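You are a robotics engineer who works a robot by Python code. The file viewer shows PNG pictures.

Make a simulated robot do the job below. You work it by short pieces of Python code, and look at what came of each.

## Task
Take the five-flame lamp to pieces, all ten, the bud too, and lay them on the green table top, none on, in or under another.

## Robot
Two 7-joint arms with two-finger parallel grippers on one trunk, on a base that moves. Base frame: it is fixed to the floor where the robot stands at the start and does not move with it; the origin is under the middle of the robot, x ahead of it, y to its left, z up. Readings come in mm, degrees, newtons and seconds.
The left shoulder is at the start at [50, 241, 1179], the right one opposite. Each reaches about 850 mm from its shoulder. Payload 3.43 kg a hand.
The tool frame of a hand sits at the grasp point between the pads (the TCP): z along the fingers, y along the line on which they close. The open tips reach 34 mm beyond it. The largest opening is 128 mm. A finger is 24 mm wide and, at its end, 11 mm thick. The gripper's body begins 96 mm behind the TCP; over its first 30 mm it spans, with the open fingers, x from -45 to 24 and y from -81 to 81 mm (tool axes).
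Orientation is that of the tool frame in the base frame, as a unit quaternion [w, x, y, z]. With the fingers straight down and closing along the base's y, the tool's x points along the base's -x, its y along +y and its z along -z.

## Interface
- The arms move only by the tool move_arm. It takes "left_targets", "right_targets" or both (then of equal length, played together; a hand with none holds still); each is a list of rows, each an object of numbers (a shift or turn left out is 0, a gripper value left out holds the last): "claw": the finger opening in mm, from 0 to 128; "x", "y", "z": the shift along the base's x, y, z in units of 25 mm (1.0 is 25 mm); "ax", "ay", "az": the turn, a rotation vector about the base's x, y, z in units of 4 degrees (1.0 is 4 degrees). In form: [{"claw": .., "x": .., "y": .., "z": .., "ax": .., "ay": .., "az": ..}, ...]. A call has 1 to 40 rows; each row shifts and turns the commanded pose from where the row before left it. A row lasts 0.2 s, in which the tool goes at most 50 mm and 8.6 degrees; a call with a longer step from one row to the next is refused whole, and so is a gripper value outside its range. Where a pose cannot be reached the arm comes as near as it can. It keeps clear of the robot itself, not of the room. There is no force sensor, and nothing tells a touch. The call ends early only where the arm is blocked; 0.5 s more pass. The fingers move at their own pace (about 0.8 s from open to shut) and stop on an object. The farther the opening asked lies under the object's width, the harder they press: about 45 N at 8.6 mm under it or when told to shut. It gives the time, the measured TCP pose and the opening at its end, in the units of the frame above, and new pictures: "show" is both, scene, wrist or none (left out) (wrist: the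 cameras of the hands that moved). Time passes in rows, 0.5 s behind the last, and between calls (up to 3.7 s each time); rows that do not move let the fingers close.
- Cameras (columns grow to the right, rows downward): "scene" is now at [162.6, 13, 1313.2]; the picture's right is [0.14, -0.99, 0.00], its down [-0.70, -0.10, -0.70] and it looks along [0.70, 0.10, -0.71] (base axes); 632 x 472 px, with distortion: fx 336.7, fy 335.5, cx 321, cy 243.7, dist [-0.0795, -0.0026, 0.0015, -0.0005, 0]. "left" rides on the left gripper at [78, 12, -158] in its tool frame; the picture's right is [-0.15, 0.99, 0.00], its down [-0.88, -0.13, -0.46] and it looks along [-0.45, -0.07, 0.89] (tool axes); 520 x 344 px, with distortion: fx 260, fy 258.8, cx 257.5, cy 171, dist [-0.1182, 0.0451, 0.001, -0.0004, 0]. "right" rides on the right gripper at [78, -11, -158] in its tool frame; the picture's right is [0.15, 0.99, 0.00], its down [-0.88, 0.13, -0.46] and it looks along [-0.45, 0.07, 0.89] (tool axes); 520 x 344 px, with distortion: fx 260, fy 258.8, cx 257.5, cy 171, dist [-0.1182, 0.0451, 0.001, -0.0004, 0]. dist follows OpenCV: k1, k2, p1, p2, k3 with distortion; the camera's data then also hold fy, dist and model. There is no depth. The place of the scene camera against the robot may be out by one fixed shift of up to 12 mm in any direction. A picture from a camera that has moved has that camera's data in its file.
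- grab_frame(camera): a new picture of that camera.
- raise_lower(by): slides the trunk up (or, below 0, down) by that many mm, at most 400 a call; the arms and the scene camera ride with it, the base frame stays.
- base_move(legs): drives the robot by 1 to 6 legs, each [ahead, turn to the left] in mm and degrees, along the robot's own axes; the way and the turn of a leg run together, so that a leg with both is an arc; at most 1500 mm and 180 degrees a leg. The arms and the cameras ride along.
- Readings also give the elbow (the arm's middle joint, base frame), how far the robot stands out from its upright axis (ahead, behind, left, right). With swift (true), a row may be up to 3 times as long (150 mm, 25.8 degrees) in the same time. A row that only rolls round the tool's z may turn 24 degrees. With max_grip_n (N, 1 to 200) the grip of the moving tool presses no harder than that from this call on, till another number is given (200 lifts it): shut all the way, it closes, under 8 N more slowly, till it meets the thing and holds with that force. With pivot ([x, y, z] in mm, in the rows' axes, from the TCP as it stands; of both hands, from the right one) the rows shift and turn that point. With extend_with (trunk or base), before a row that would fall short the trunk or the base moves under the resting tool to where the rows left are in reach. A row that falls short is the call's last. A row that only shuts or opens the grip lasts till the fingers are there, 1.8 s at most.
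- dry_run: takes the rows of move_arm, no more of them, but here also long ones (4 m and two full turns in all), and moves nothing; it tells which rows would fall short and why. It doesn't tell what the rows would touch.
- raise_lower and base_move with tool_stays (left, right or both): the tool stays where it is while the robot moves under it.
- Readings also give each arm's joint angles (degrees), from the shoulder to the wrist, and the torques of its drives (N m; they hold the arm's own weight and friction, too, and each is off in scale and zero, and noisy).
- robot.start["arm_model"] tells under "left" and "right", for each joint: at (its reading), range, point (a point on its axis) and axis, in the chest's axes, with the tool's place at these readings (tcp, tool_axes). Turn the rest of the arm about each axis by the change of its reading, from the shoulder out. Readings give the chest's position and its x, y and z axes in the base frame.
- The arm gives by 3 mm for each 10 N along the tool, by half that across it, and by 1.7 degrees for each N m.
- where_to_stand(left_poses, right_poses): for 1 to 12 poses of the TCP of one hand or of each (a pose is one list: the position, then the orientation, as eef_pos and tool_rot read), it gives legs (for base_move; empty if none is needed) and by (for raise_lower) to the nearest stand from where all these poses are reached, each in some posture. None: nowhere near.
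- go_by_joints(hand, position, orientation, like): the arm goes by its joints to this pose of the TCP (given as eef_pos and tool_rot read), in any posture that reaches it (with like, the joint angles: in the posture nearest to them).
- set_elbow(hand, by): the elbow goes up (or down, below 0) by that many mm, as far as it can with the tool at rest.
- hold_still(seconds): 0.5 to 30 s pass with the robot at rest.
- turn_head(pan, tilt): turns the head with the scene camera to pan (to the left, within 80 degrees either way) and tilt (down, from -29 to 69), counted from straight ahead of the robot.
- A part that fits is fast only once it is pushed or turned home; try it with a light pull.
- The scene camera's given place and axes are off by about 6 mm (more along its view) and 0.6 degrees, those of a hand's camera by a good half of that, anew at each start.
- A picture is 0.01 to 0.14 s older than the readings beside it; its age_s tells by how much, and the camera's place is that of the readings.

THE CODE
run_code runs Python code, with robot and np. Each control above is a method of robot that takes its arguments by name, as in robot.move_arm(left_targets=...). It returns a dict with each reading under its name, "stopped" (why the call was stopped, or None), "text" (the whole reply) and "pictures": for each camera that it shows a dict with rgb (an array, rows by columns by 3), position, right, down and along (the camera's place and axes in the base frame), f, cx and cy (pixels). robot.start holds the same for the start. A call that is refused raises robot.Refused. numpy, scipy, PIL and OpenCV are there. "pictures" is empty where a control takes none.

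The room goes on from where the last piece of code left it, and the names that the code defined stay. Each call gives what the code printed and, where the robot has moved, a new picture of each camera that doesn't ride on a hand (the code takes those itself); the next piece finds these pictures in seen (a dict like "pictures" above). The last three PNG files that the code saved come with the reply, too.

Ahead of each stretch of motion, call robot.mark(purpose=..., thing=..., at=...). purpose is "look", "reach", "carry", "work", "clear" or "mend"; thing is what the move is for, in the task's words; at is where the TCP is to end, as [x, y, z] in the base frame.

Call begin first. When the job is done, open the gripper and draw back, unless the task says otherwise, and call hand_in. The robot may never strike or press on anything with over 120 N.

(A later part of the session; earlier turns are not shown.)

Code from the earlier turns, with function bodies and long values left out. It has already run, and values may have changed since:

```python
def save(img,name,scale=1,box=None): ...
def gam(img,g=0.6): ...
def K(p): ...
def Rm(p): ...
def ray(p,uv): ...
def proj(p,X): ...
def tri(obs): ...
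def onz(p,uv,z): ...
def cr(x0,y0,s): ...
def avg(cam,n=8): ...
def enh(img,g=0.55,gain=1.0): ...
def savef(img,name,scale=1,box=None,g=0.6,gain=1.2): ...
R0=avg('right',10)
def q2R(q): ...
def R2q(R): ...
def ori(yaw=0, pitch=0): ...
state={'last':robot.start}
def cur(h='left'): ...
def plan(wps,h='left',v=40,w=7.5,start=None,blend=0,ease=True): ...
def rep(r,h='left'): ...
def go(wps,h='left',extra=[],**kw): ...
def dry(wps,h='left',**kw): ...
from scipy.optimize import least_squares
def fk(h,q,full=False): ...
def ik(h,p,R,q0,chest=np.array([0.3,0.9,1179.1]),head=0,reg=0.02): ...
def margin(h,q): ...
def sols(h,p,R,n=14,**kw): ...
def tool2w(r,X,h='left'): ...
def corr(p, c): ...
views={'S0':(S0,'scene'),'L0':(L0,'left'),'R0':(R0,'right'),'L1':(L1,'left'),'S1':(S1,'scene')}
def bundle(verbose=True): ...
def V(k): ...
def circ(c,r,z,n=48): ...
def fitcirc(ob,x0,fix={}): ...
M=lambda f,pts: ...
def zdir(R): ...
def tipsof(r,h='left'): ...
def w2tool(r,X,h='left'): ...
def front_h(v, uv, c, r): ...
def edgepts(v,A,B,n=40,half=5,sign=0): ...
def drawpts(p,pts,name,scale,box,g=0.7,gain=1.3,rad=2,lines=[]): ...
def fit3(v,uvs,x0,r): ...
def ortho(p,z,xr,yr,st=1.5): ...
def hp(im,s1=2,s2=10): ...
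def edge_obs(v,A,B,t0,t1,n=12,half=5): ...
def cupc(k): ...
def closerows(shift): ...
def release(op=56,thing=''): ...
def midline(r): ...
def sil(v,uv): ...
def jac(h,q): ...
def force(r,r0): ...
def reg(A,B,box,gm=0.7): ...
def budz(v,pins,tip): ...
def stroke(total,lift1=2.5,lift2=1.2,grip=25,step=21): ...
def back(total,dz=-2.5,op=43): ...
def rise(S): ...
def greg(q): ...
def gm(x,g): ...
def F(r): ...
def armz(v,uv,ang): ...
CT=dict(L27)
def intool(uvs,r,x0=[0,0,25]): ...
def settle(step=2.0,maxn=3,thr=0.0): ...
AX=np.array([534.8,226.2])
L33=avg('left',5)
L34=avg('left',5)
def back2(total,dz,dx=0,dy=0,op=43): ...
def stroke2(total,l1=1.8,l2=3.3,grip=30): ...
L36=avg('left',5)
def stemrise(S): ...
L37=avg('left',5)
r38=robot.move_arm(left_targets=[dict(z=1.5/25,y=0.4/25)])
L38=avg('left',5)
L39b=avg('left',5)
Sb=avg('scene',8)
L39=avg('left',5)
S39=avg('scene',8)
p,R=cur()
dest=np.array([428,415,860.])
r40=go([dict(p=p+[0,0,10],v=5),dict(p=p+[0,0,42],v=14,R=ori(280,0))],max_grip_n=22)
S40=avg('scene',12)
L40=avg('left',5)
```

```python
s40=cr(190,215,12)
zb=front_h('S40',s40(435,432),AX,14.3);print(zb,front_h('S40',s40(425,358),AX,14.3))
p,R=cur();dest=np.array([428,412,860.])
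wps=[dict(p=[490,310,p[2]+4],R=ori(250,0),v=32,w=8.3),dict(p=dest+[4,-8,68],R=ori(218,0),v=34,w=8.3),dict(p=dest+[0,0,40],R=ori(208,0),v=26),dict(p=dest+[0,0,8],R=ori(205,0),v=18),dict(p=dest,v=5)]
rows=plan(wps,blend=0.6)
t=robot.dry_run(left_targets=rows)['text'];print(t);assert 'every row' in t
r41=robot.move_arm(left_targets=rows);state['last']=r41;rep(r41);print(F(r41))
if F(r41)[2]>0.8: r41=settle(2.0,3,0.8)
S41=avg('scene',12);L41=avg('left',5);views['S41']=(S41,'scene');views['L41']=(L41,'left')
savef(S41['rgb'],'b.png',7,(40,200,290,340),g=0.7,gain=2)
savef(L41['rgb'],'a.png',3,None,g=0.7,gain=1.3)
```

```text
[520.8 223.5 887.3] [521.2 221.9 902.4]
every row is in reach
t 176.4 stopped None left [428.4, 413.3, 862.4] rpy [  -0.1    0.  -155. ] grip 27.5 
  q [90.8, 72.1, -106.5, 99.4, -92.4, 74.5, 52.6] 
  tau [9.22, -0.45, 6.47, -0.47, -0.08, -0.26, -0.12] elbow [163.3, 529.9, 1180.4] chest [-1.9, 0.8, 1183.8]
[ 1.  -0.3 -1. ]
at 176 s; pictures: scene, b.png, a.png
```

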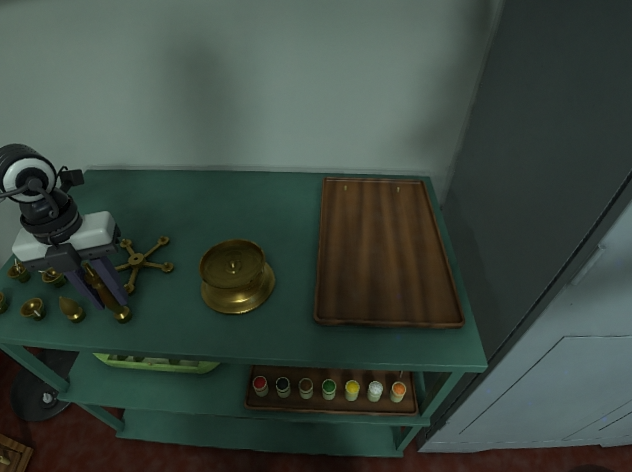

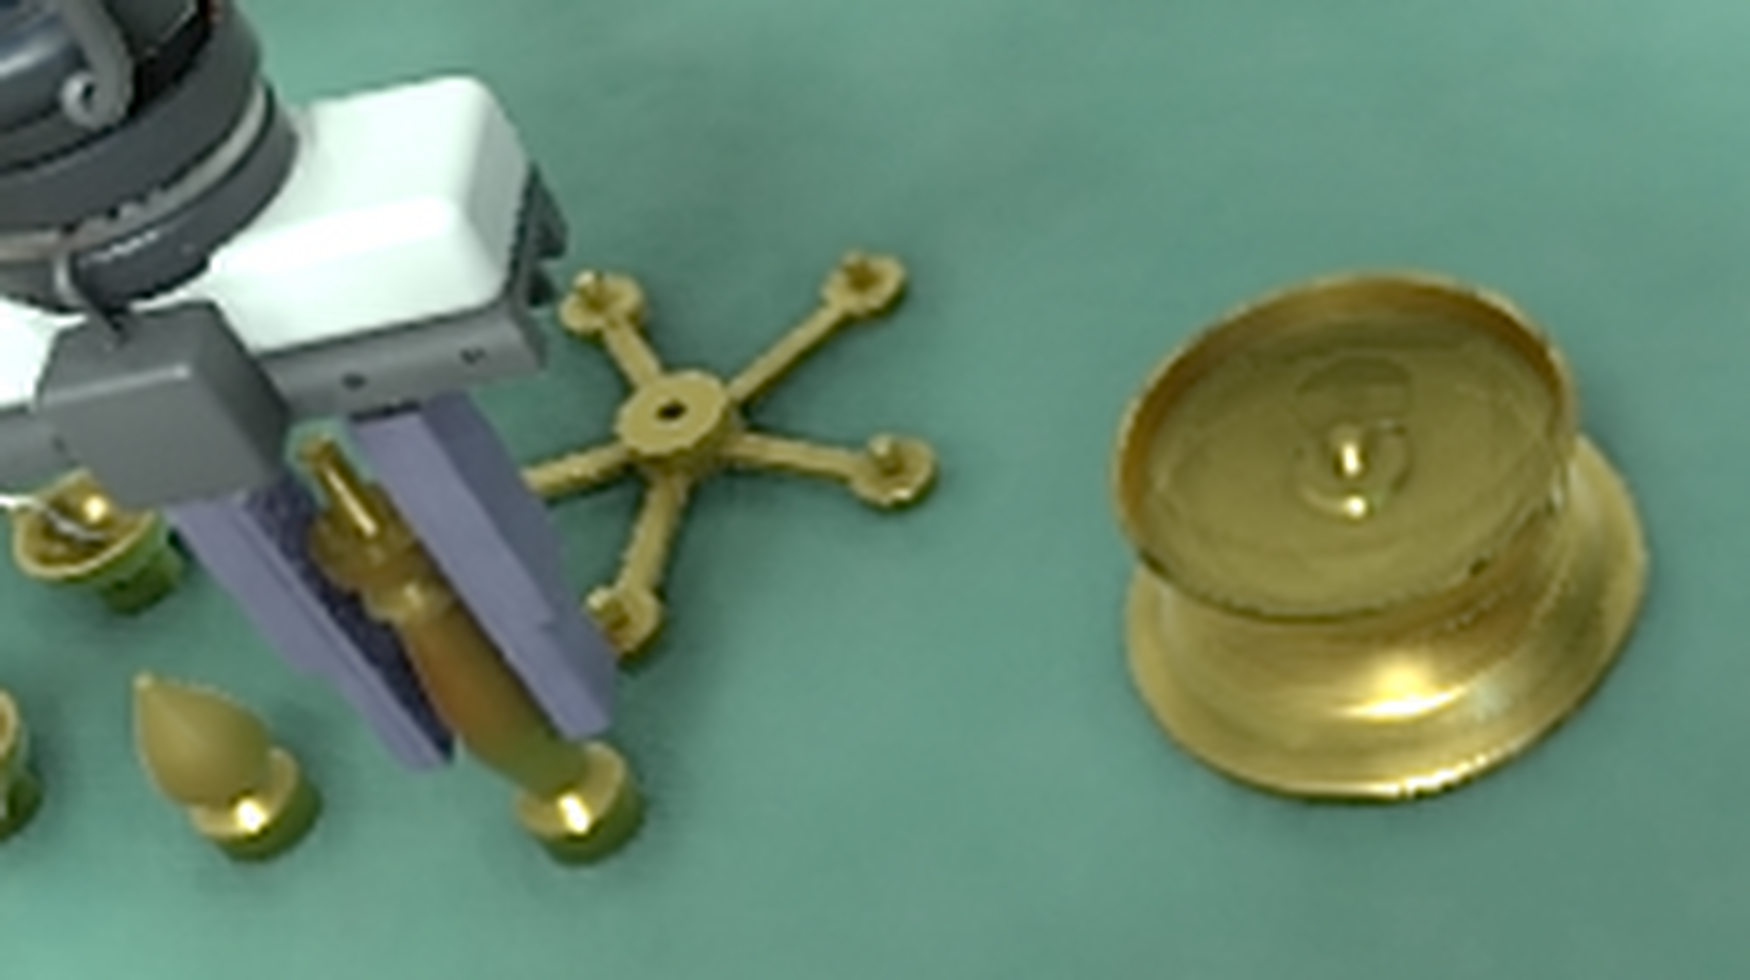

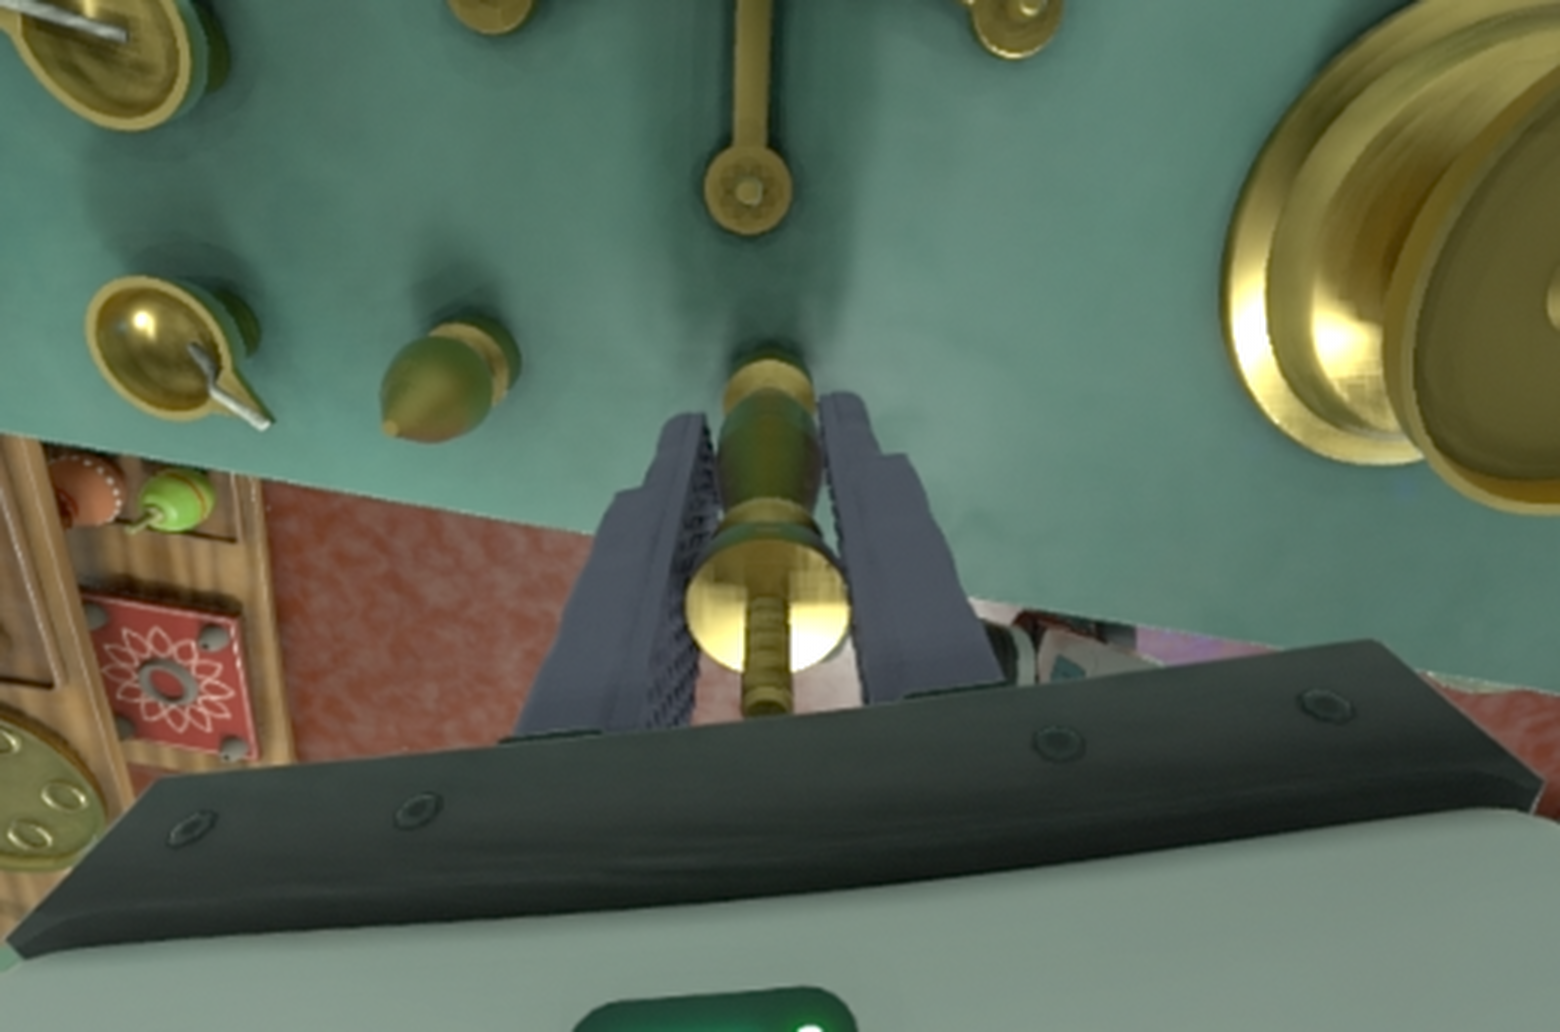

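```python
savef(L41['rgb'],'a.png',7,(400,0,520,180),g=0.6,gain=1.5)
savef(L33['rgb'],'b.png',9,(180,40,335,175),g=0.6,gain=1.5)
savef(R0['rgb'],'c.png',16,(412,168,488,232),g=0.6,gain=1.5)
```

```text
at 176 s; pictures: a.png, b.png, c.png
```

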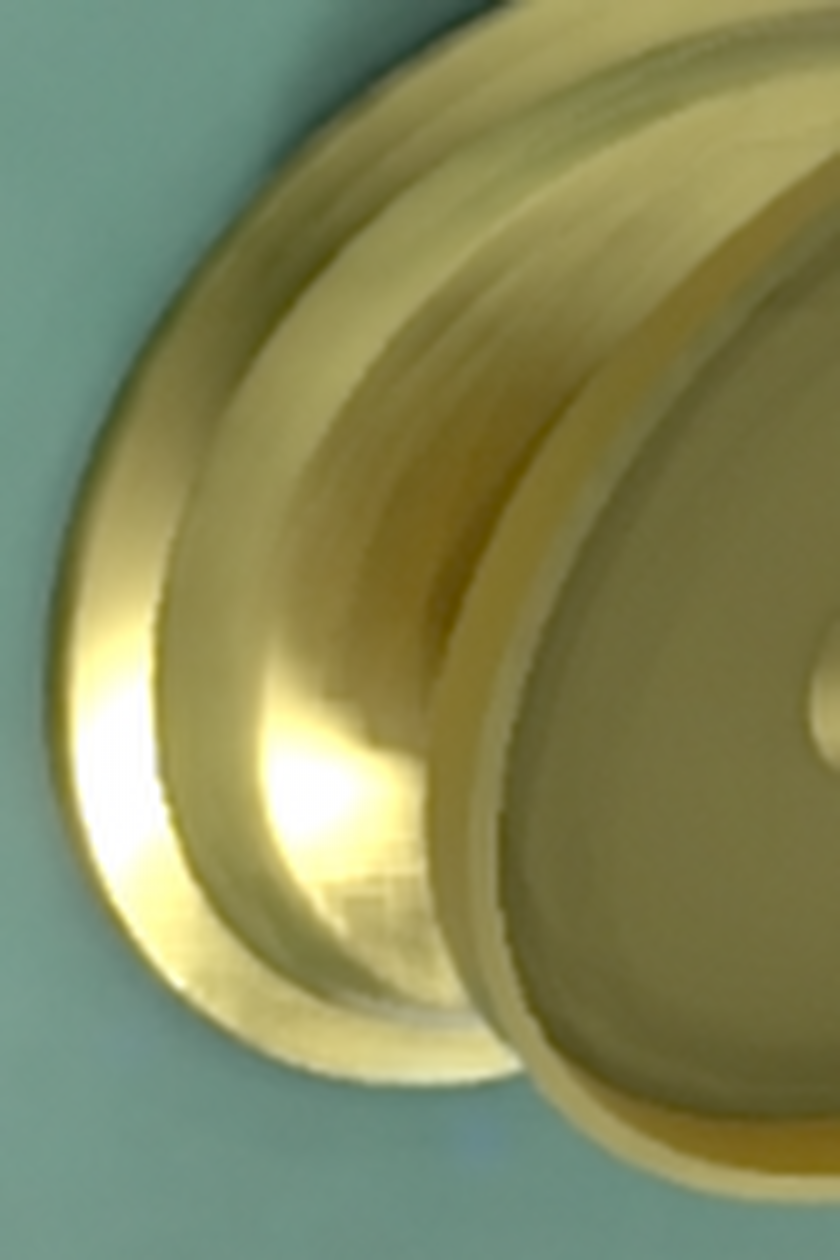

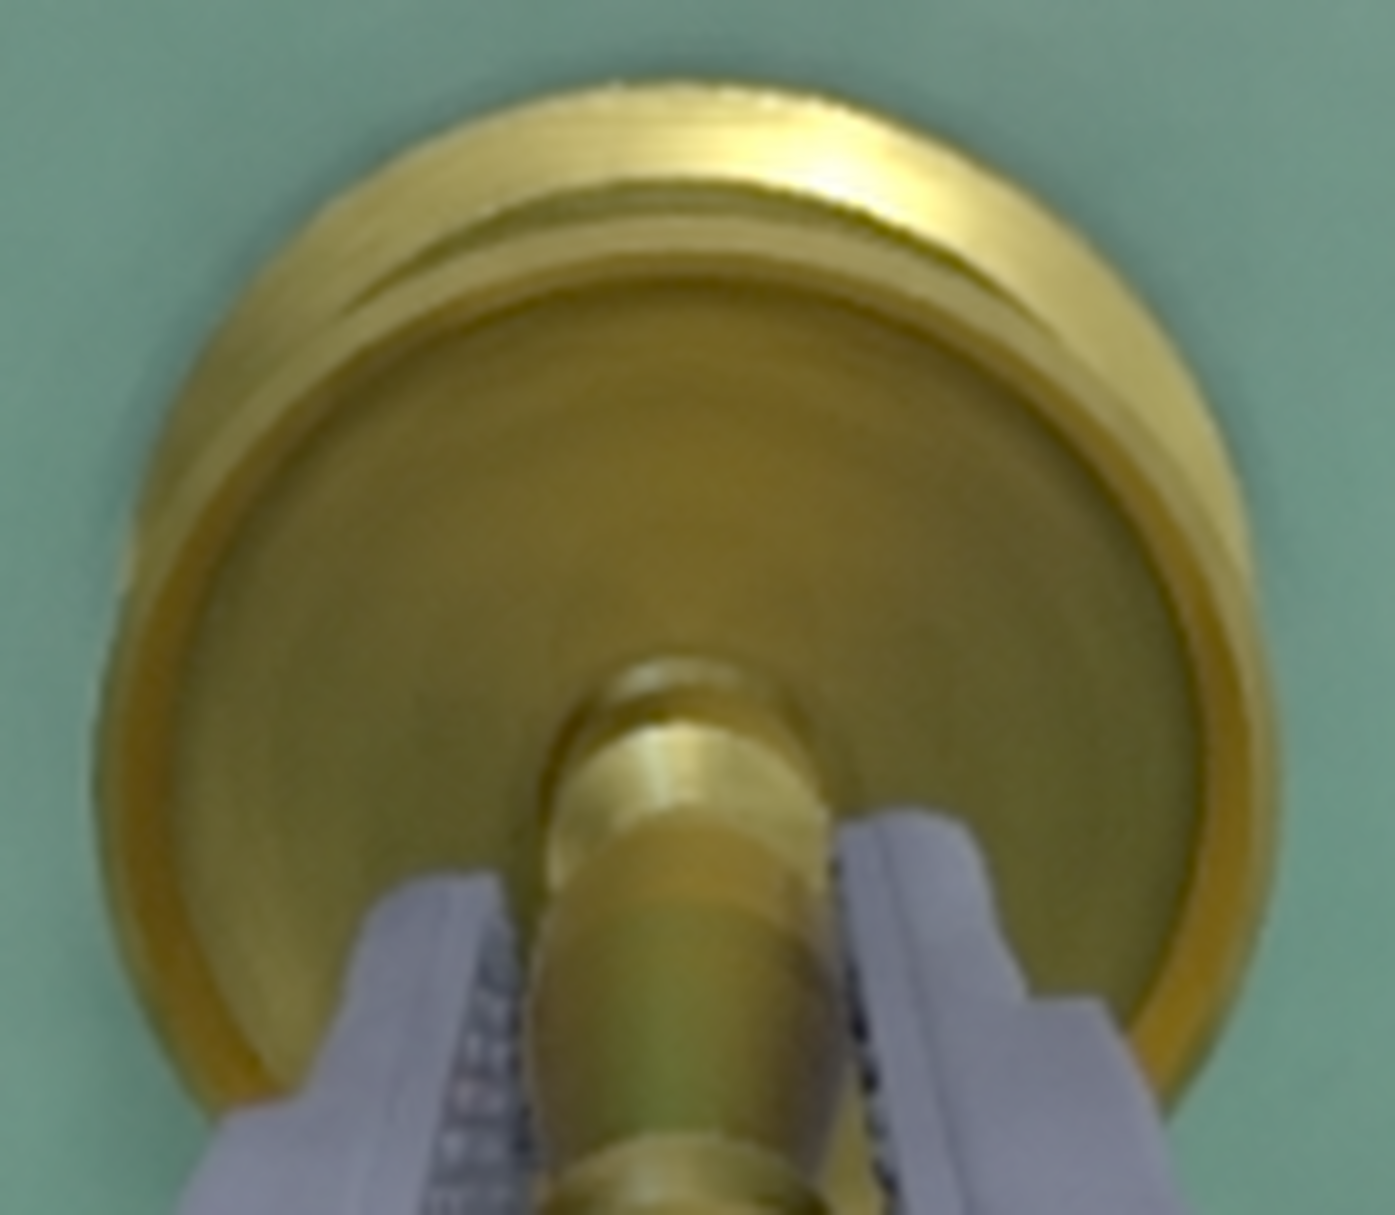

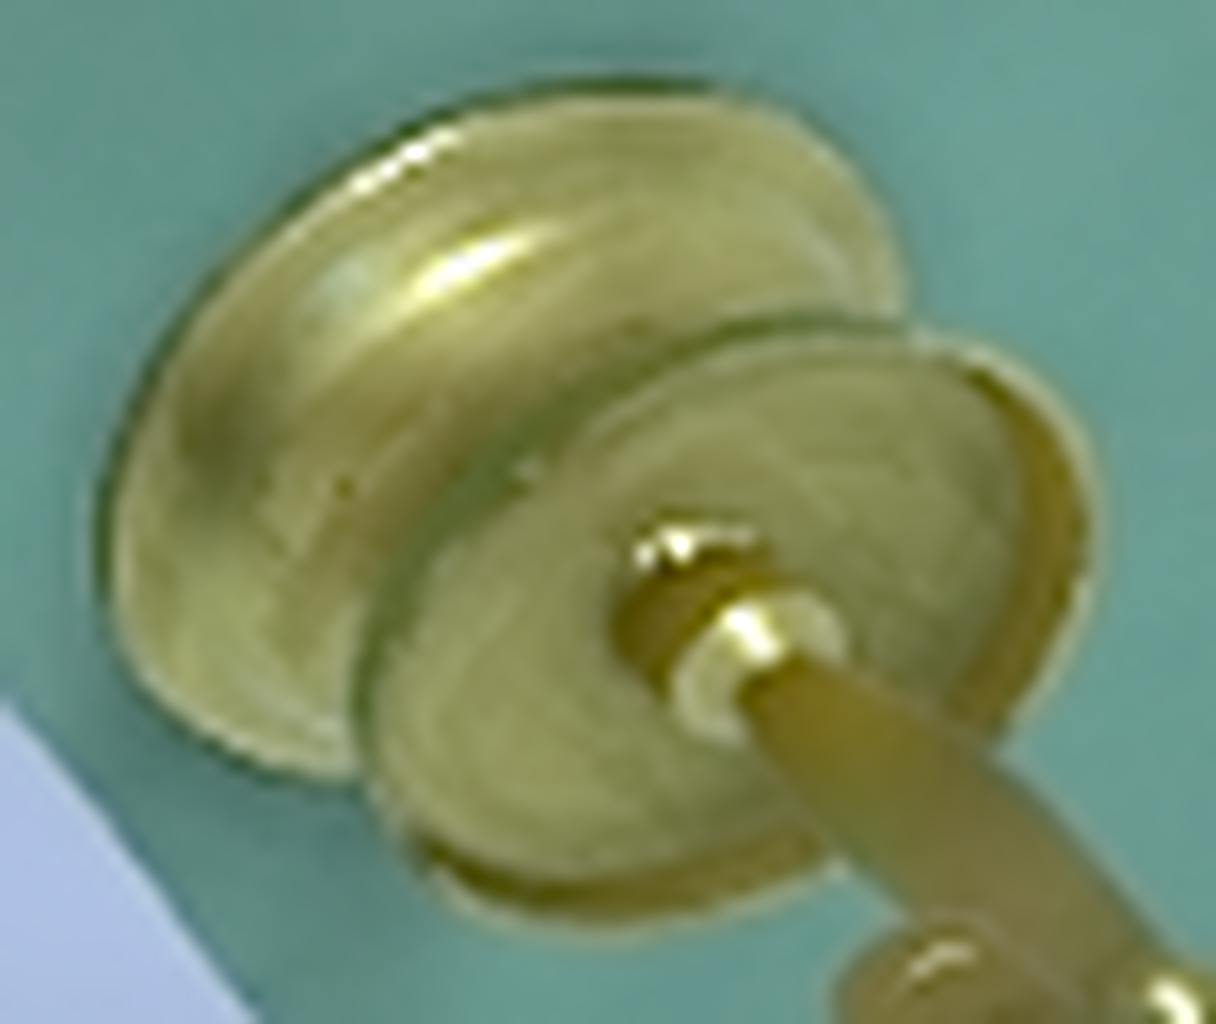

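```python
a41=cr(400,0,7);a33=cr(180,40,9);a40=cr(130,30,5);s41=cr(40,200,7)
rim={'L41':M(a41,[(820,1203),(720,1195),(620,1155),(545,1090),(490,990),(472,850),(490,700),(545,555),(620,430),(720,305),(830,200)]),
     'L33':M(a33,[(92,780),(110,640),(190,470),(340,320),(520,232),(690,213),(870,238),(1060,350),(1210,530),(1282,760),(1255,950),(1175,1110),(130,980),(205,1115)]),
     'L40':M(a40,[(354,420),(380,305),(470,200),(635,148),(790,190),(880,290),(912,420),(885,530),(830,603),(385,530),(440,605)]),
     'S41':M(s41,[(1113,480),(1150,385),(1260,300),(1390,270),(1510,305),(1570,385)])}
x,e=fitcirc(rim,[535,226,847,61]);print('rim',x,e)
for k in ('L33','L40'): print(k,fitcirc({k:rim[k]},[535,226,847,61],{2:x[2]}))
print('floor edge',fitcirc({'L41':M(a41,[(830,1115),(720,1112),(620,1090)]),'L33':M(a33,[(172,780),(200,610),(300,410),(480,305),(690,280),(900,315),(1080,450),(1180,620),(1205,780),(1160,980),(215,1000)]),'L40':M(a40,[(398,420),(425,315),(635,183),(850,320),(878,420)]),'S41':M(s41,[(1152,480),(1200,385),(1300,328),(1400,318),(1490,350)])},[535,226,836,54]))
low=M(a41,[(430,860),(430,730),(460,600),(520,470),(600,360),(720,245),(835,150)])
for r_ in (54,55,56,57,58,59): print('wall bottom',r_,fitcirc({'L41':low},[x[0],x[1],835,r_],{0:x[0],1:x[1],3:r_}))
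print(fitcirc({'L41':M(a41,[(490,990),(472,850),(490,700),(545,555),(620,430),(720,305),(830,200)])},x,{0:x[0],1:x[1],3:x[3]}))
print('stud top',sil('S41',s41(1345,432)))
```

```text
rim [534.4 226.1 848.5  60.3] 2.3
L33 (array([533.9, 225.7, 848.5,  60.4]), np.float64(0.6))
L40 (array([534.3, 228.3, 848.5,  60.4]), np.float64(0.8))
floor edge (array([534.5, 225.9, 836.1,  54.7]), np.float64(3.6))
wall bottom 54 (array([534.4, 226.1, 833.3,  54. ]), np.float64(1.9))
wall bottom 55 (array([534.4, 226.1, 834.7,  55. ]), np.float64(1.6))
wall bottom 56 (array([534.4, 226.1, 836. ,  56. ]), np.float64(1.4))
wall bottom 57 (array([534.4, 226.1, 837.4,  57. ]), np.float64(1.5))
wall bottom 58 (array([534.4, 226.1, 838.8,  58. ]), np.float64(1.6))
wall bottom 59 (array([534.4, 226.1, 840.2,  59. ]), np.float64(1.6))
(array([534.4, 226.1, 849.3,  60.3]), np.float64(0.9))
stud top (0.3, 848.1)
at 176 s; pictures: none, as the robot has not moved
```

```python
p,R=cur();RD=ori(186,-16);cD=np.array([534.4,226.3,848.5]);gD=cD-24.1*zdir(RD);print(zdir(RD)*100,gD)
pre=gD+[0,0,20]
wps=[dict(p=p+[0,0,20],v=12),dict(p=p+[0,0,122],v=30),dict(p=[470,350,990],R=ori(198,-5),v=34),dict(p=pre+[-4,14,40],R=RD,claw=128,v=38),dict(p=pre,v=18)]
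rows=plan(wps,blend=0.5)
t=robot.dry_run(left_targets=rows+plan([dict(p=gD),dict(p=gD+[0,0,40]),dict(p=[672,318,900]),dict(p=[672,318,816])],start=(pre,RD)))['text'];print(t);assert 'every row' in t
robot.mark(purpose='clear',thing='stem of the lamp',at=(p+[0,0,122]).tolist())
r=robot.move_arm(left_targets=[dict(claw=33,z=0.3/25),dict(claw=54)],max_grip_n=30)
robot.mark(purpose='reach',thing='dish of the lamp',at=gD.tolist())
r42=robot.move_arm(left_targets=rows);state['last']=r42;rep(r42);print(F(r42))
L42=avg('left',6);views['L42']=(L42,'left');S42=avg('scene',5)
CT['rgb']=L42['rgb']
drawpts(CT,[[sx*11.5,sy*65.2,32] for sx in(-1,1) for sy in(-1,1)],'a.png',5,(120,30,400,260),lines=[w2tool(r42,circ(cD,60.4,848.5,90))])
```

```text
[ 27.4   2.9 -96.1] [527.8 225.6 871.7]
every row is in reach
t 180.9 stopped None left [528.1, 223.5, 890.7] rpy [  -0.    15.8 -174.2] grip 127.4 
  q [91.3, 45.4, -103.7, 100.9, -106.3, 70.2, 65.5] 
  tau [12.77, 0.25, 6.65, 0.16, -0.36, -0.14, -0.01] elbow [281.9, 447.8, 1182.7] chest [-1.7, 0.9, 1183.8]
[ 0.1  0.  -0.2]
at 181 s; pictures: scene, a.png
```

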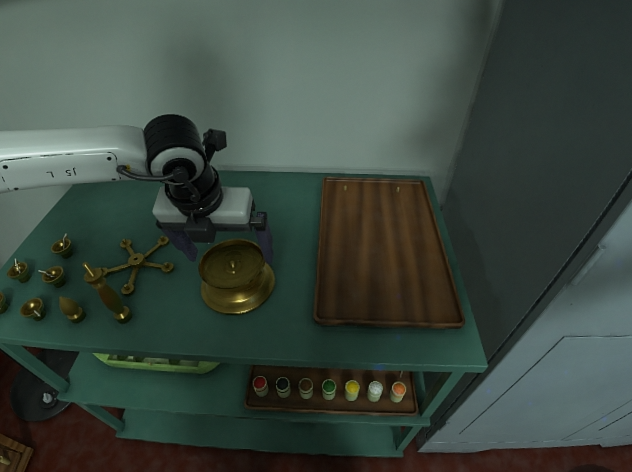

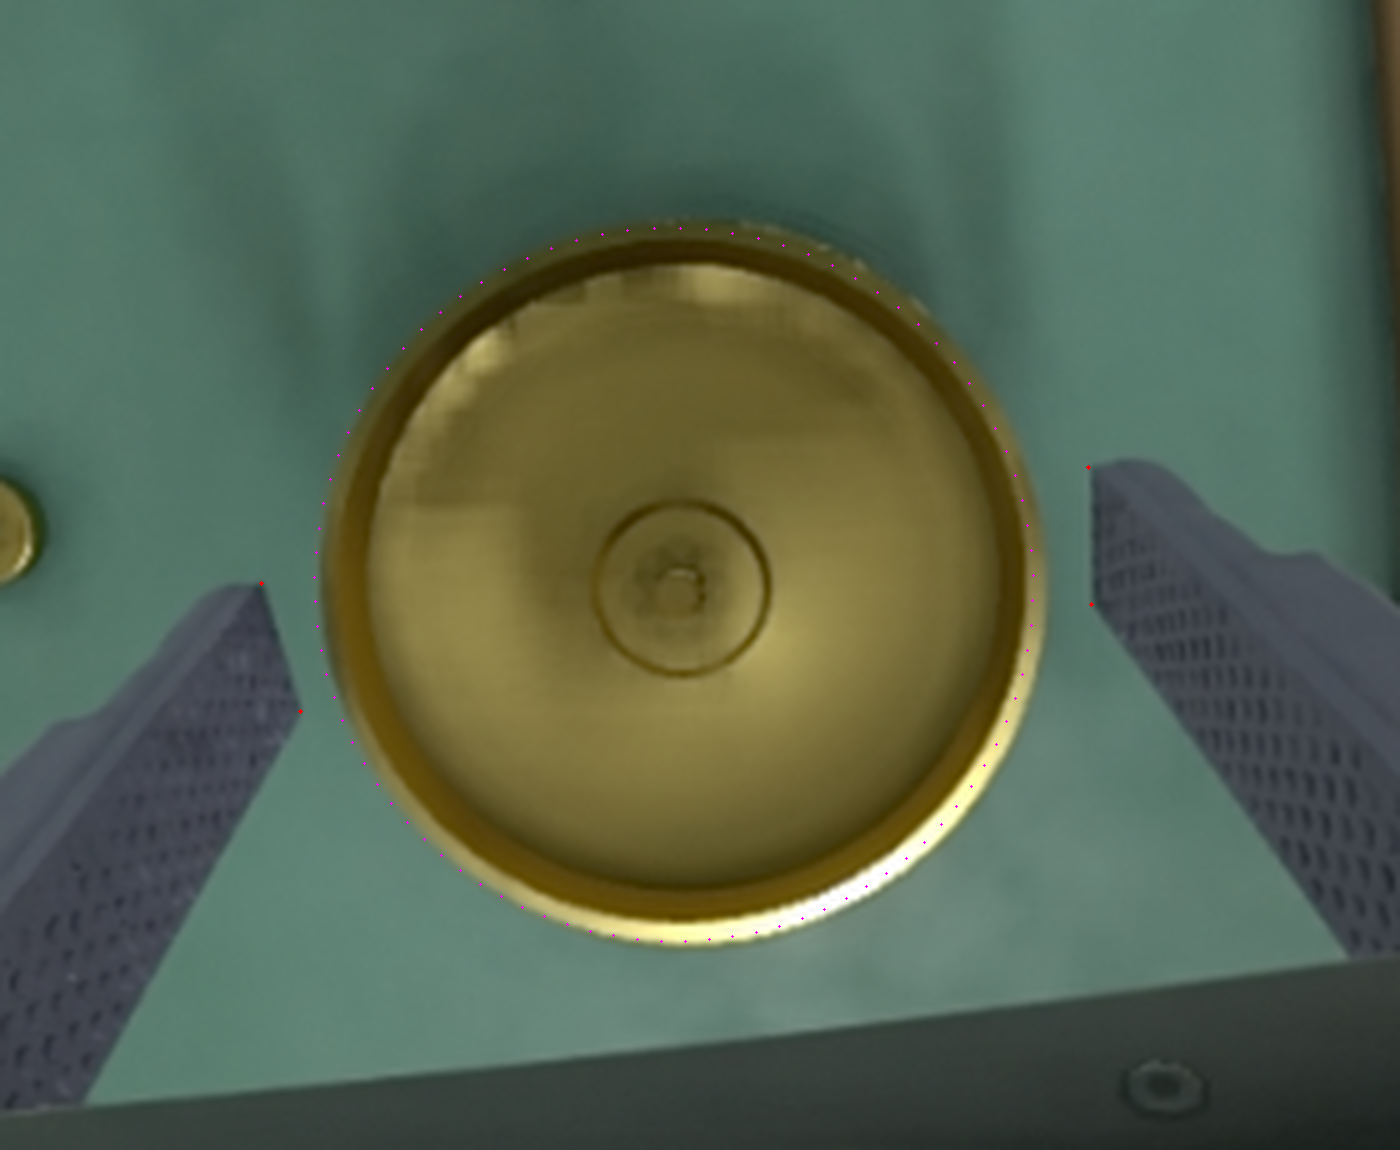

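```python
a42=cr(120,30,5)
Rr=q2R(r42['left_tool_rot']);pp=np.array(r42['left_eef_pos'])
CW=dict(CT);CW['position']=pp+Rr.apply(CT['position']);CW['right'],CW['down'],CW['along']=[Rr.apply(CT[k]) for k in('right','down','along')]
rays=[ray(CW,uv) for uv in M(a42,[(321,590),(335,485),(385,380),(1047,590),(1030,480),(1030,690),(980,795),(880,890),(690,949),(540,915),(420,825),(345,700)])]
for r_ in (60.4,60.8):
    s=least_squares(lambda x:np.array([np.linalg.norm((o+d*(x[2]-o[2])/d[2])[:2]-x[:2])-r_ for o,d in rays]),cD);print(s.x,np.abs(s.fun).max())
    if r_==60.4: c=s.x
c=np.array([c[0]+0.3,c[1],848.5]);g=c-24.1*zdir(Rr)+Rr.apply([0,-0.3,0]);print(g,g-pp)
r43=go([dict(p=np.r_[g[:2],g[2]+11],v=8),dict(p=g,v=5)]);print(F(r43))
L43=avg('left',5);CT['rgb']=L43['rgb']
drawpts(CT,[[sx*11.5,sy*65.2,32] for sx in(-1,1) for sy in(-1,1)],'a.png',5,(120,50,400,260),lines=[w2tool(r43,circ(tool2w(r43,[0,0,24.1]),60.4,tool2w(r43,[0,0,24.1])[2],90))])
```

```text
[534.2 224.3 850.3] 0.7046599646138318
[534.1 224.4 848.9] 0.7093265865918923
[528.  224.  871.7] [ -0.1   0.5 -19. ]
t 181.9 stopped None left [527.7, 226.3, 869.7] rpy [  -0.    15.9 -174.3] grip 127.4 
  q [89.7, 45.1, -105.3, 100.0, -107.9, 67.7, 66.0] 
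  tau [12.96, 0.82, 6.35, -0.02, -0.33, -0.19, -0.06] elbow [282.5, 447.3, 1175.8] chest [-1.7, 0.9, 1184.1]
[ 0.3 -0.  -0.8]
at 182 s; pictures: scene, a.png
```

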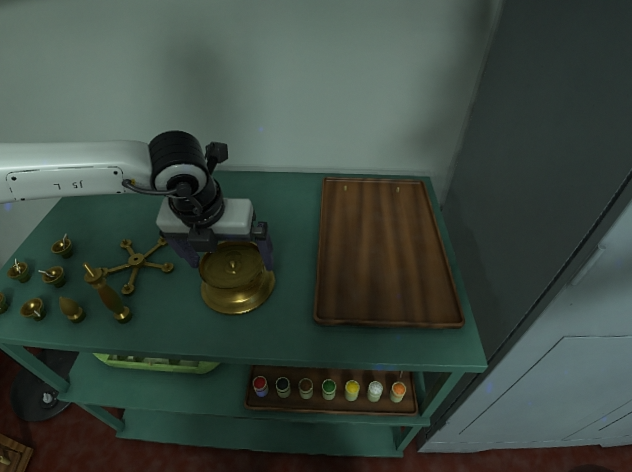

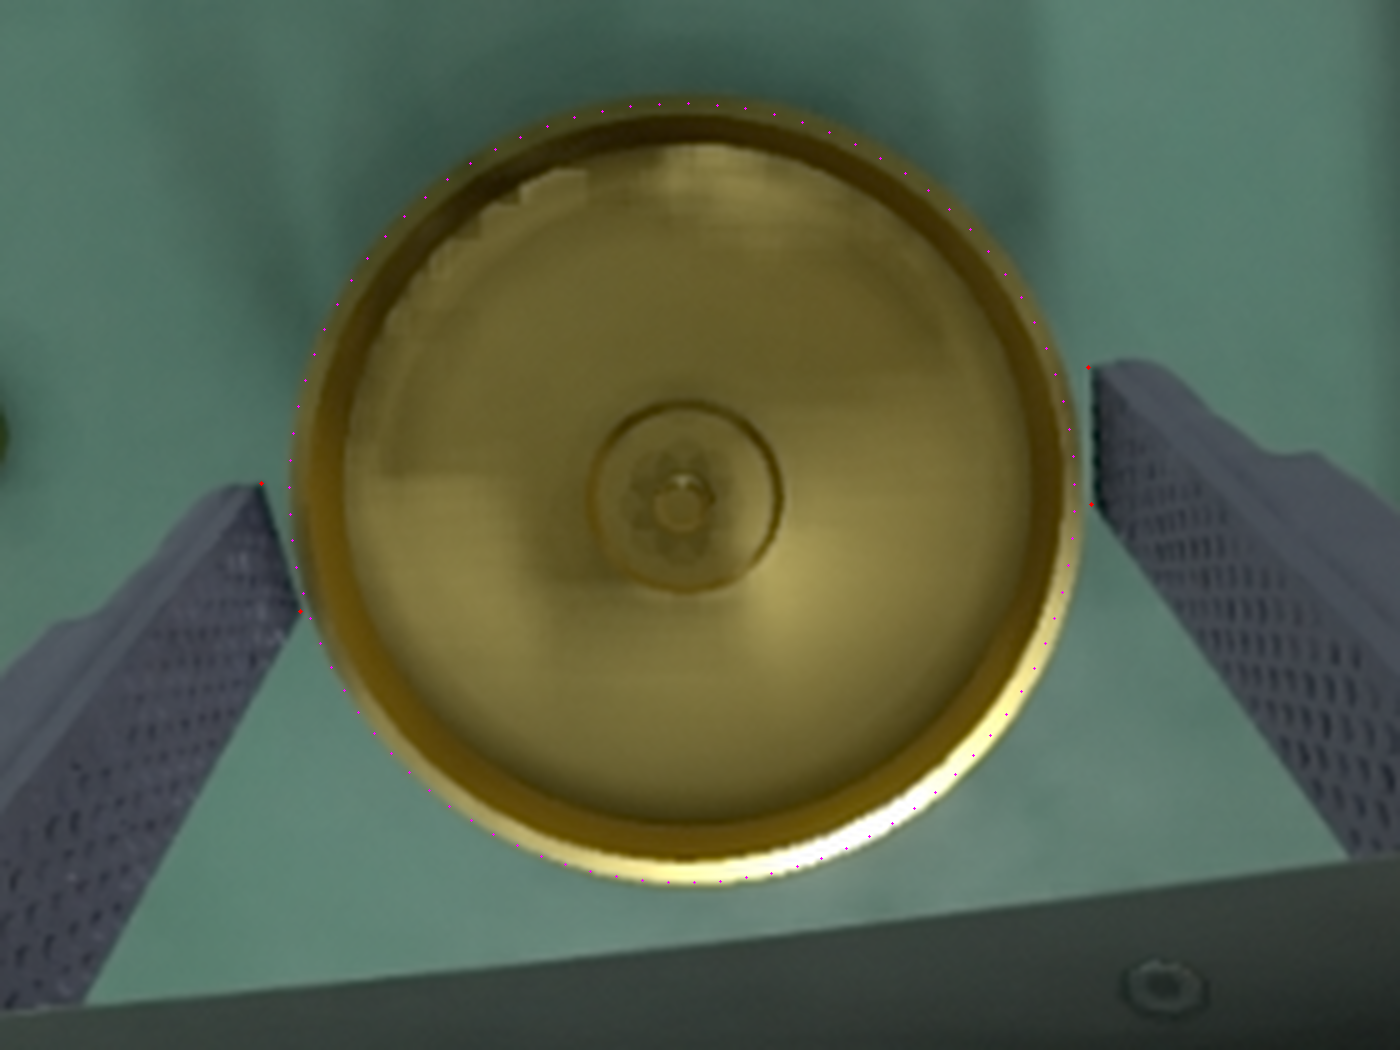

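```python
p,R=cur();z_grasp=p[2]
robot.mark(purpose='work',thing='dish of the lamp',at=(p+[0,0,9]).tolist())
r44=robot.move_arm(left_targets=[dict(claw=100,y=-0.3/25),dict(),dict(),dict(z=2/25),dict(z=3/25),dict(z=4/25)],max_grip_n=20);state['last']=r44;rep(r44);print(F(r44))
L44=avg('left',5);S44=avg('scene',8)
savef(L44['rgb'],'a.png',5,(120,50,400,260),g=0.7,gain=1.3)
savef(np.hstack([S42['rgb'][215:320,180:290],S44['rgb'][215:320,180:290]]),'b.png',7,None,g=0.7,gain=2)
```

```text
t 184.2 stopped None left [528.2, 224.7, 881.1] rpy [  -0.    15.8 -174.2] grip 121.4 
  q [90.6, 45.2, -104.6, 100.4, -107.0, 68.9, 65.8] 
  tau [14.53, 0.11, 7.61, -0.05, -0.35, -0.13, -0.08] elbow [282.3, 450.0, 1182.0] chest [-1.5, 1.0, 1184.1]
[-0.8  0.   3.3]
at 184 s; pictures: scene, a.png, b.png
```

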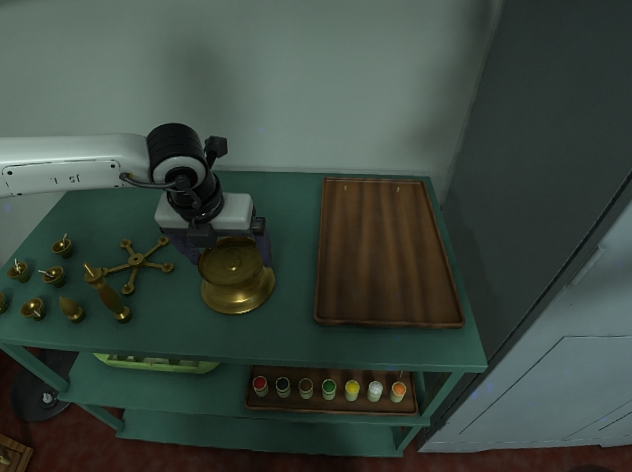

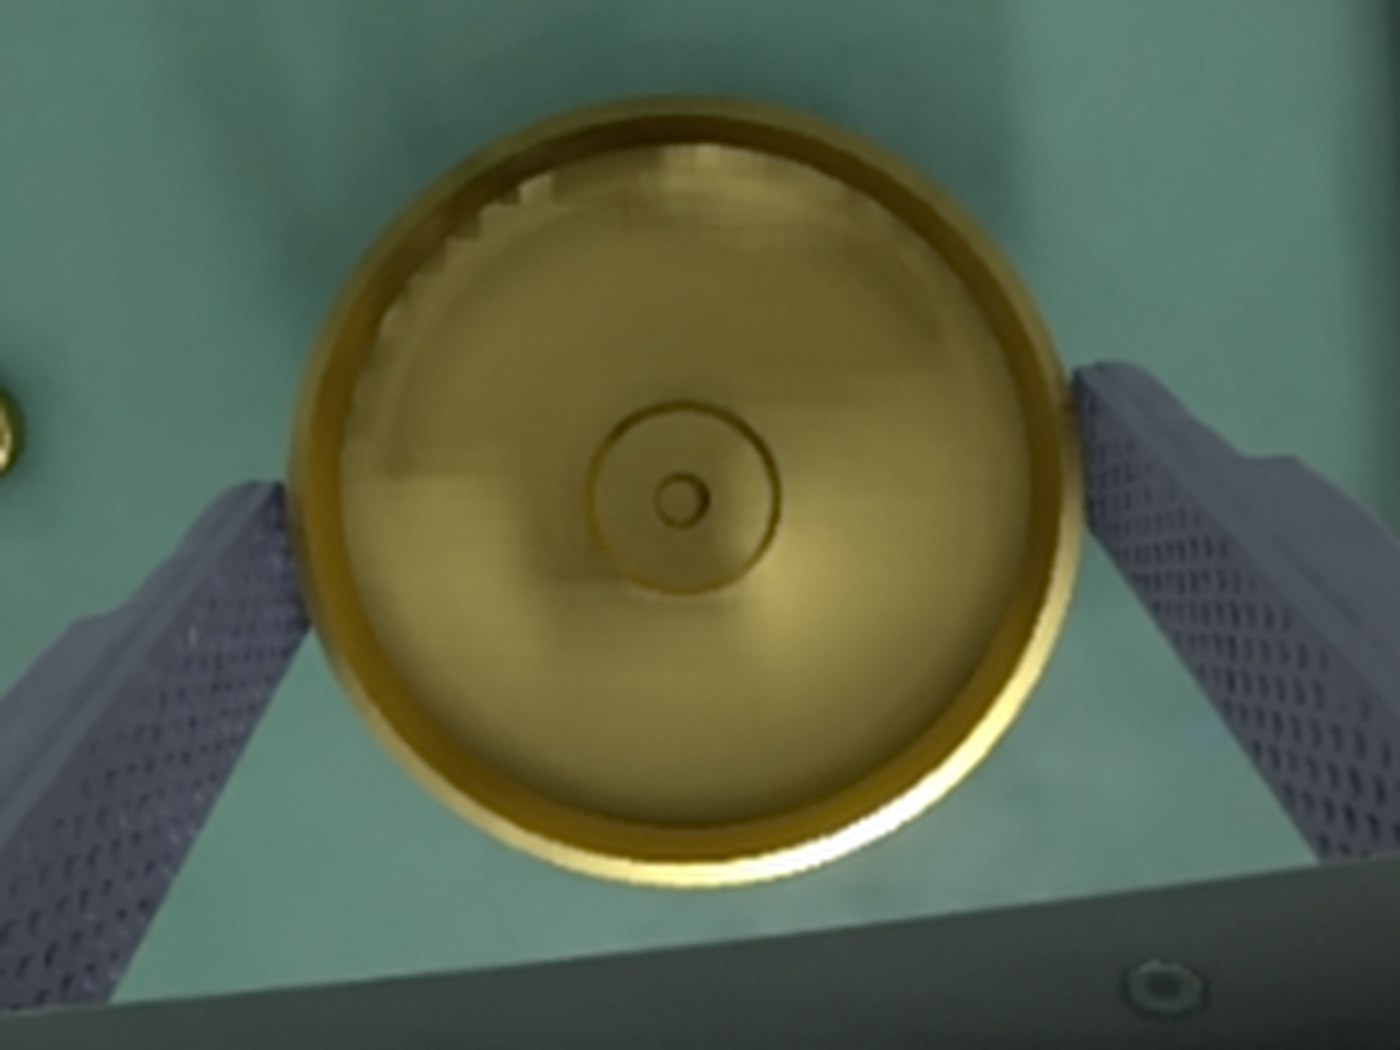

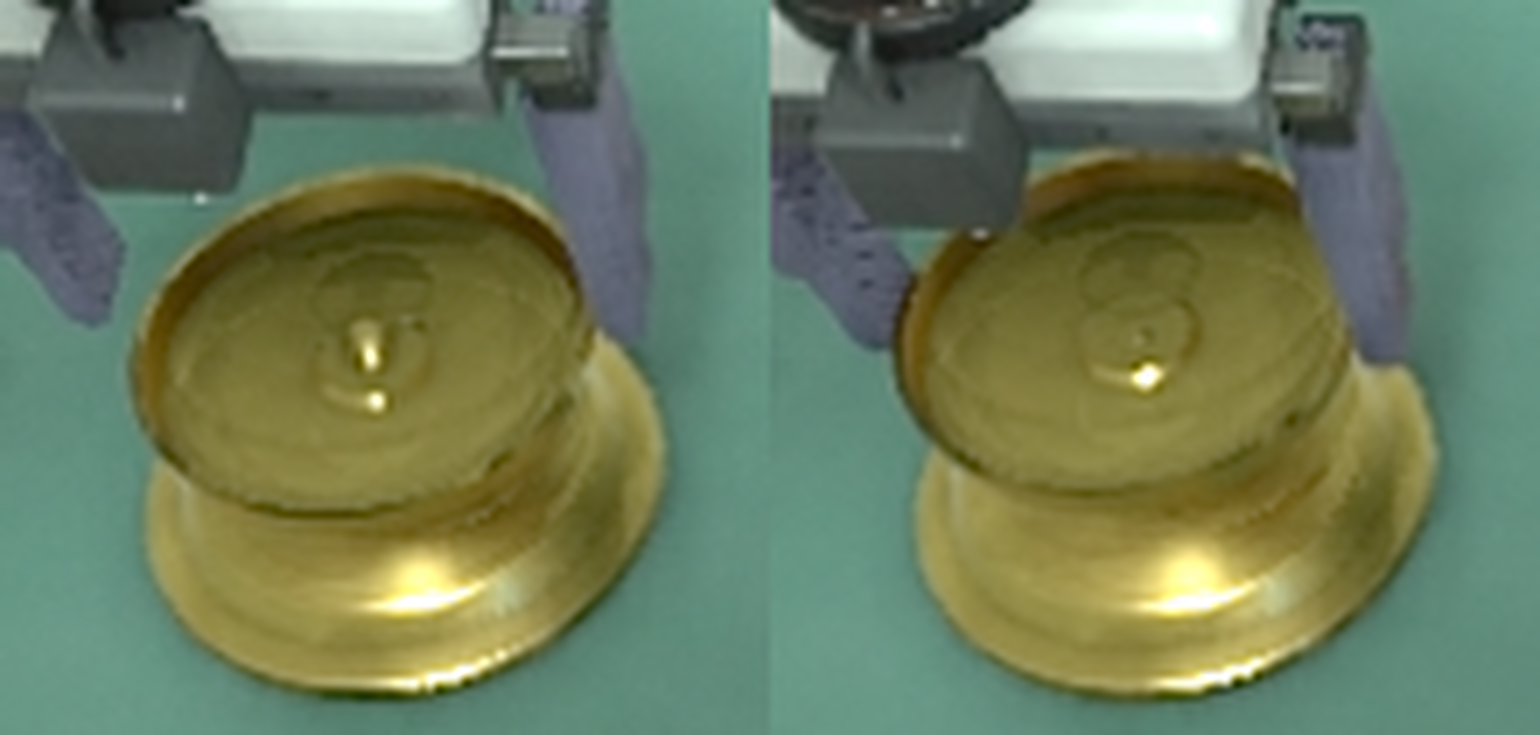

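```python
p,R=cur();dest=np.array([672,318,818.])
robot.mark(purpose='carry',thing='dish of the lamp',at=dest.tolist())
wps=[dict(p=p+[0,0,10],v=7),dict(p=p+[0,0,30],v=13),dict(p=[600,270,p[2]+32],v=28),dict(p=[668,315,p[2]+12],v=30),dict(p=dest+[0,0,40],v=22),dict(p=dest+[0,0,10],v=13)]
rows=plan(wps,blend=0.7)
t=robot.dry_run(left_targets=rows+[dict(z=-14/25)])['text'];print(t);assert 'every row' in t
r45=robot.move_arm(left_targets=rows);state['last']=r45;rep(r45);print(F(r45))
L45=avg('left',5);S45=avg('scene',10);views['S45']=(S45,'scene');views['L45']=(L45,'left')
savef(L45['rgb'],'a.png',3,None,g=0.7,gain=1.3)
savef(S45['rgb'],'b.png',9,(140,190,290,320),g=0.7,gain=2)
```

```text
every row is in reach
t 187.2 stopped None left [670.4, 319.1, 827.7] rpy [   0.2   16.3 -174.3] grip 121.4 
  q [80.9, 30.5, -99.8, 47.9, -93.3, 59.2, 26.1] 
  tau [17.59, 1.07, 5.66, -0.88, -0.07, -0.47, -0.11] elbow [322.2, 381.0, 1135.2] chest [1.2, -0.3, 1181.9]
[-0.3 -0.6  2.6]
at 187 s; pictures: scene, a.png, b.png
```

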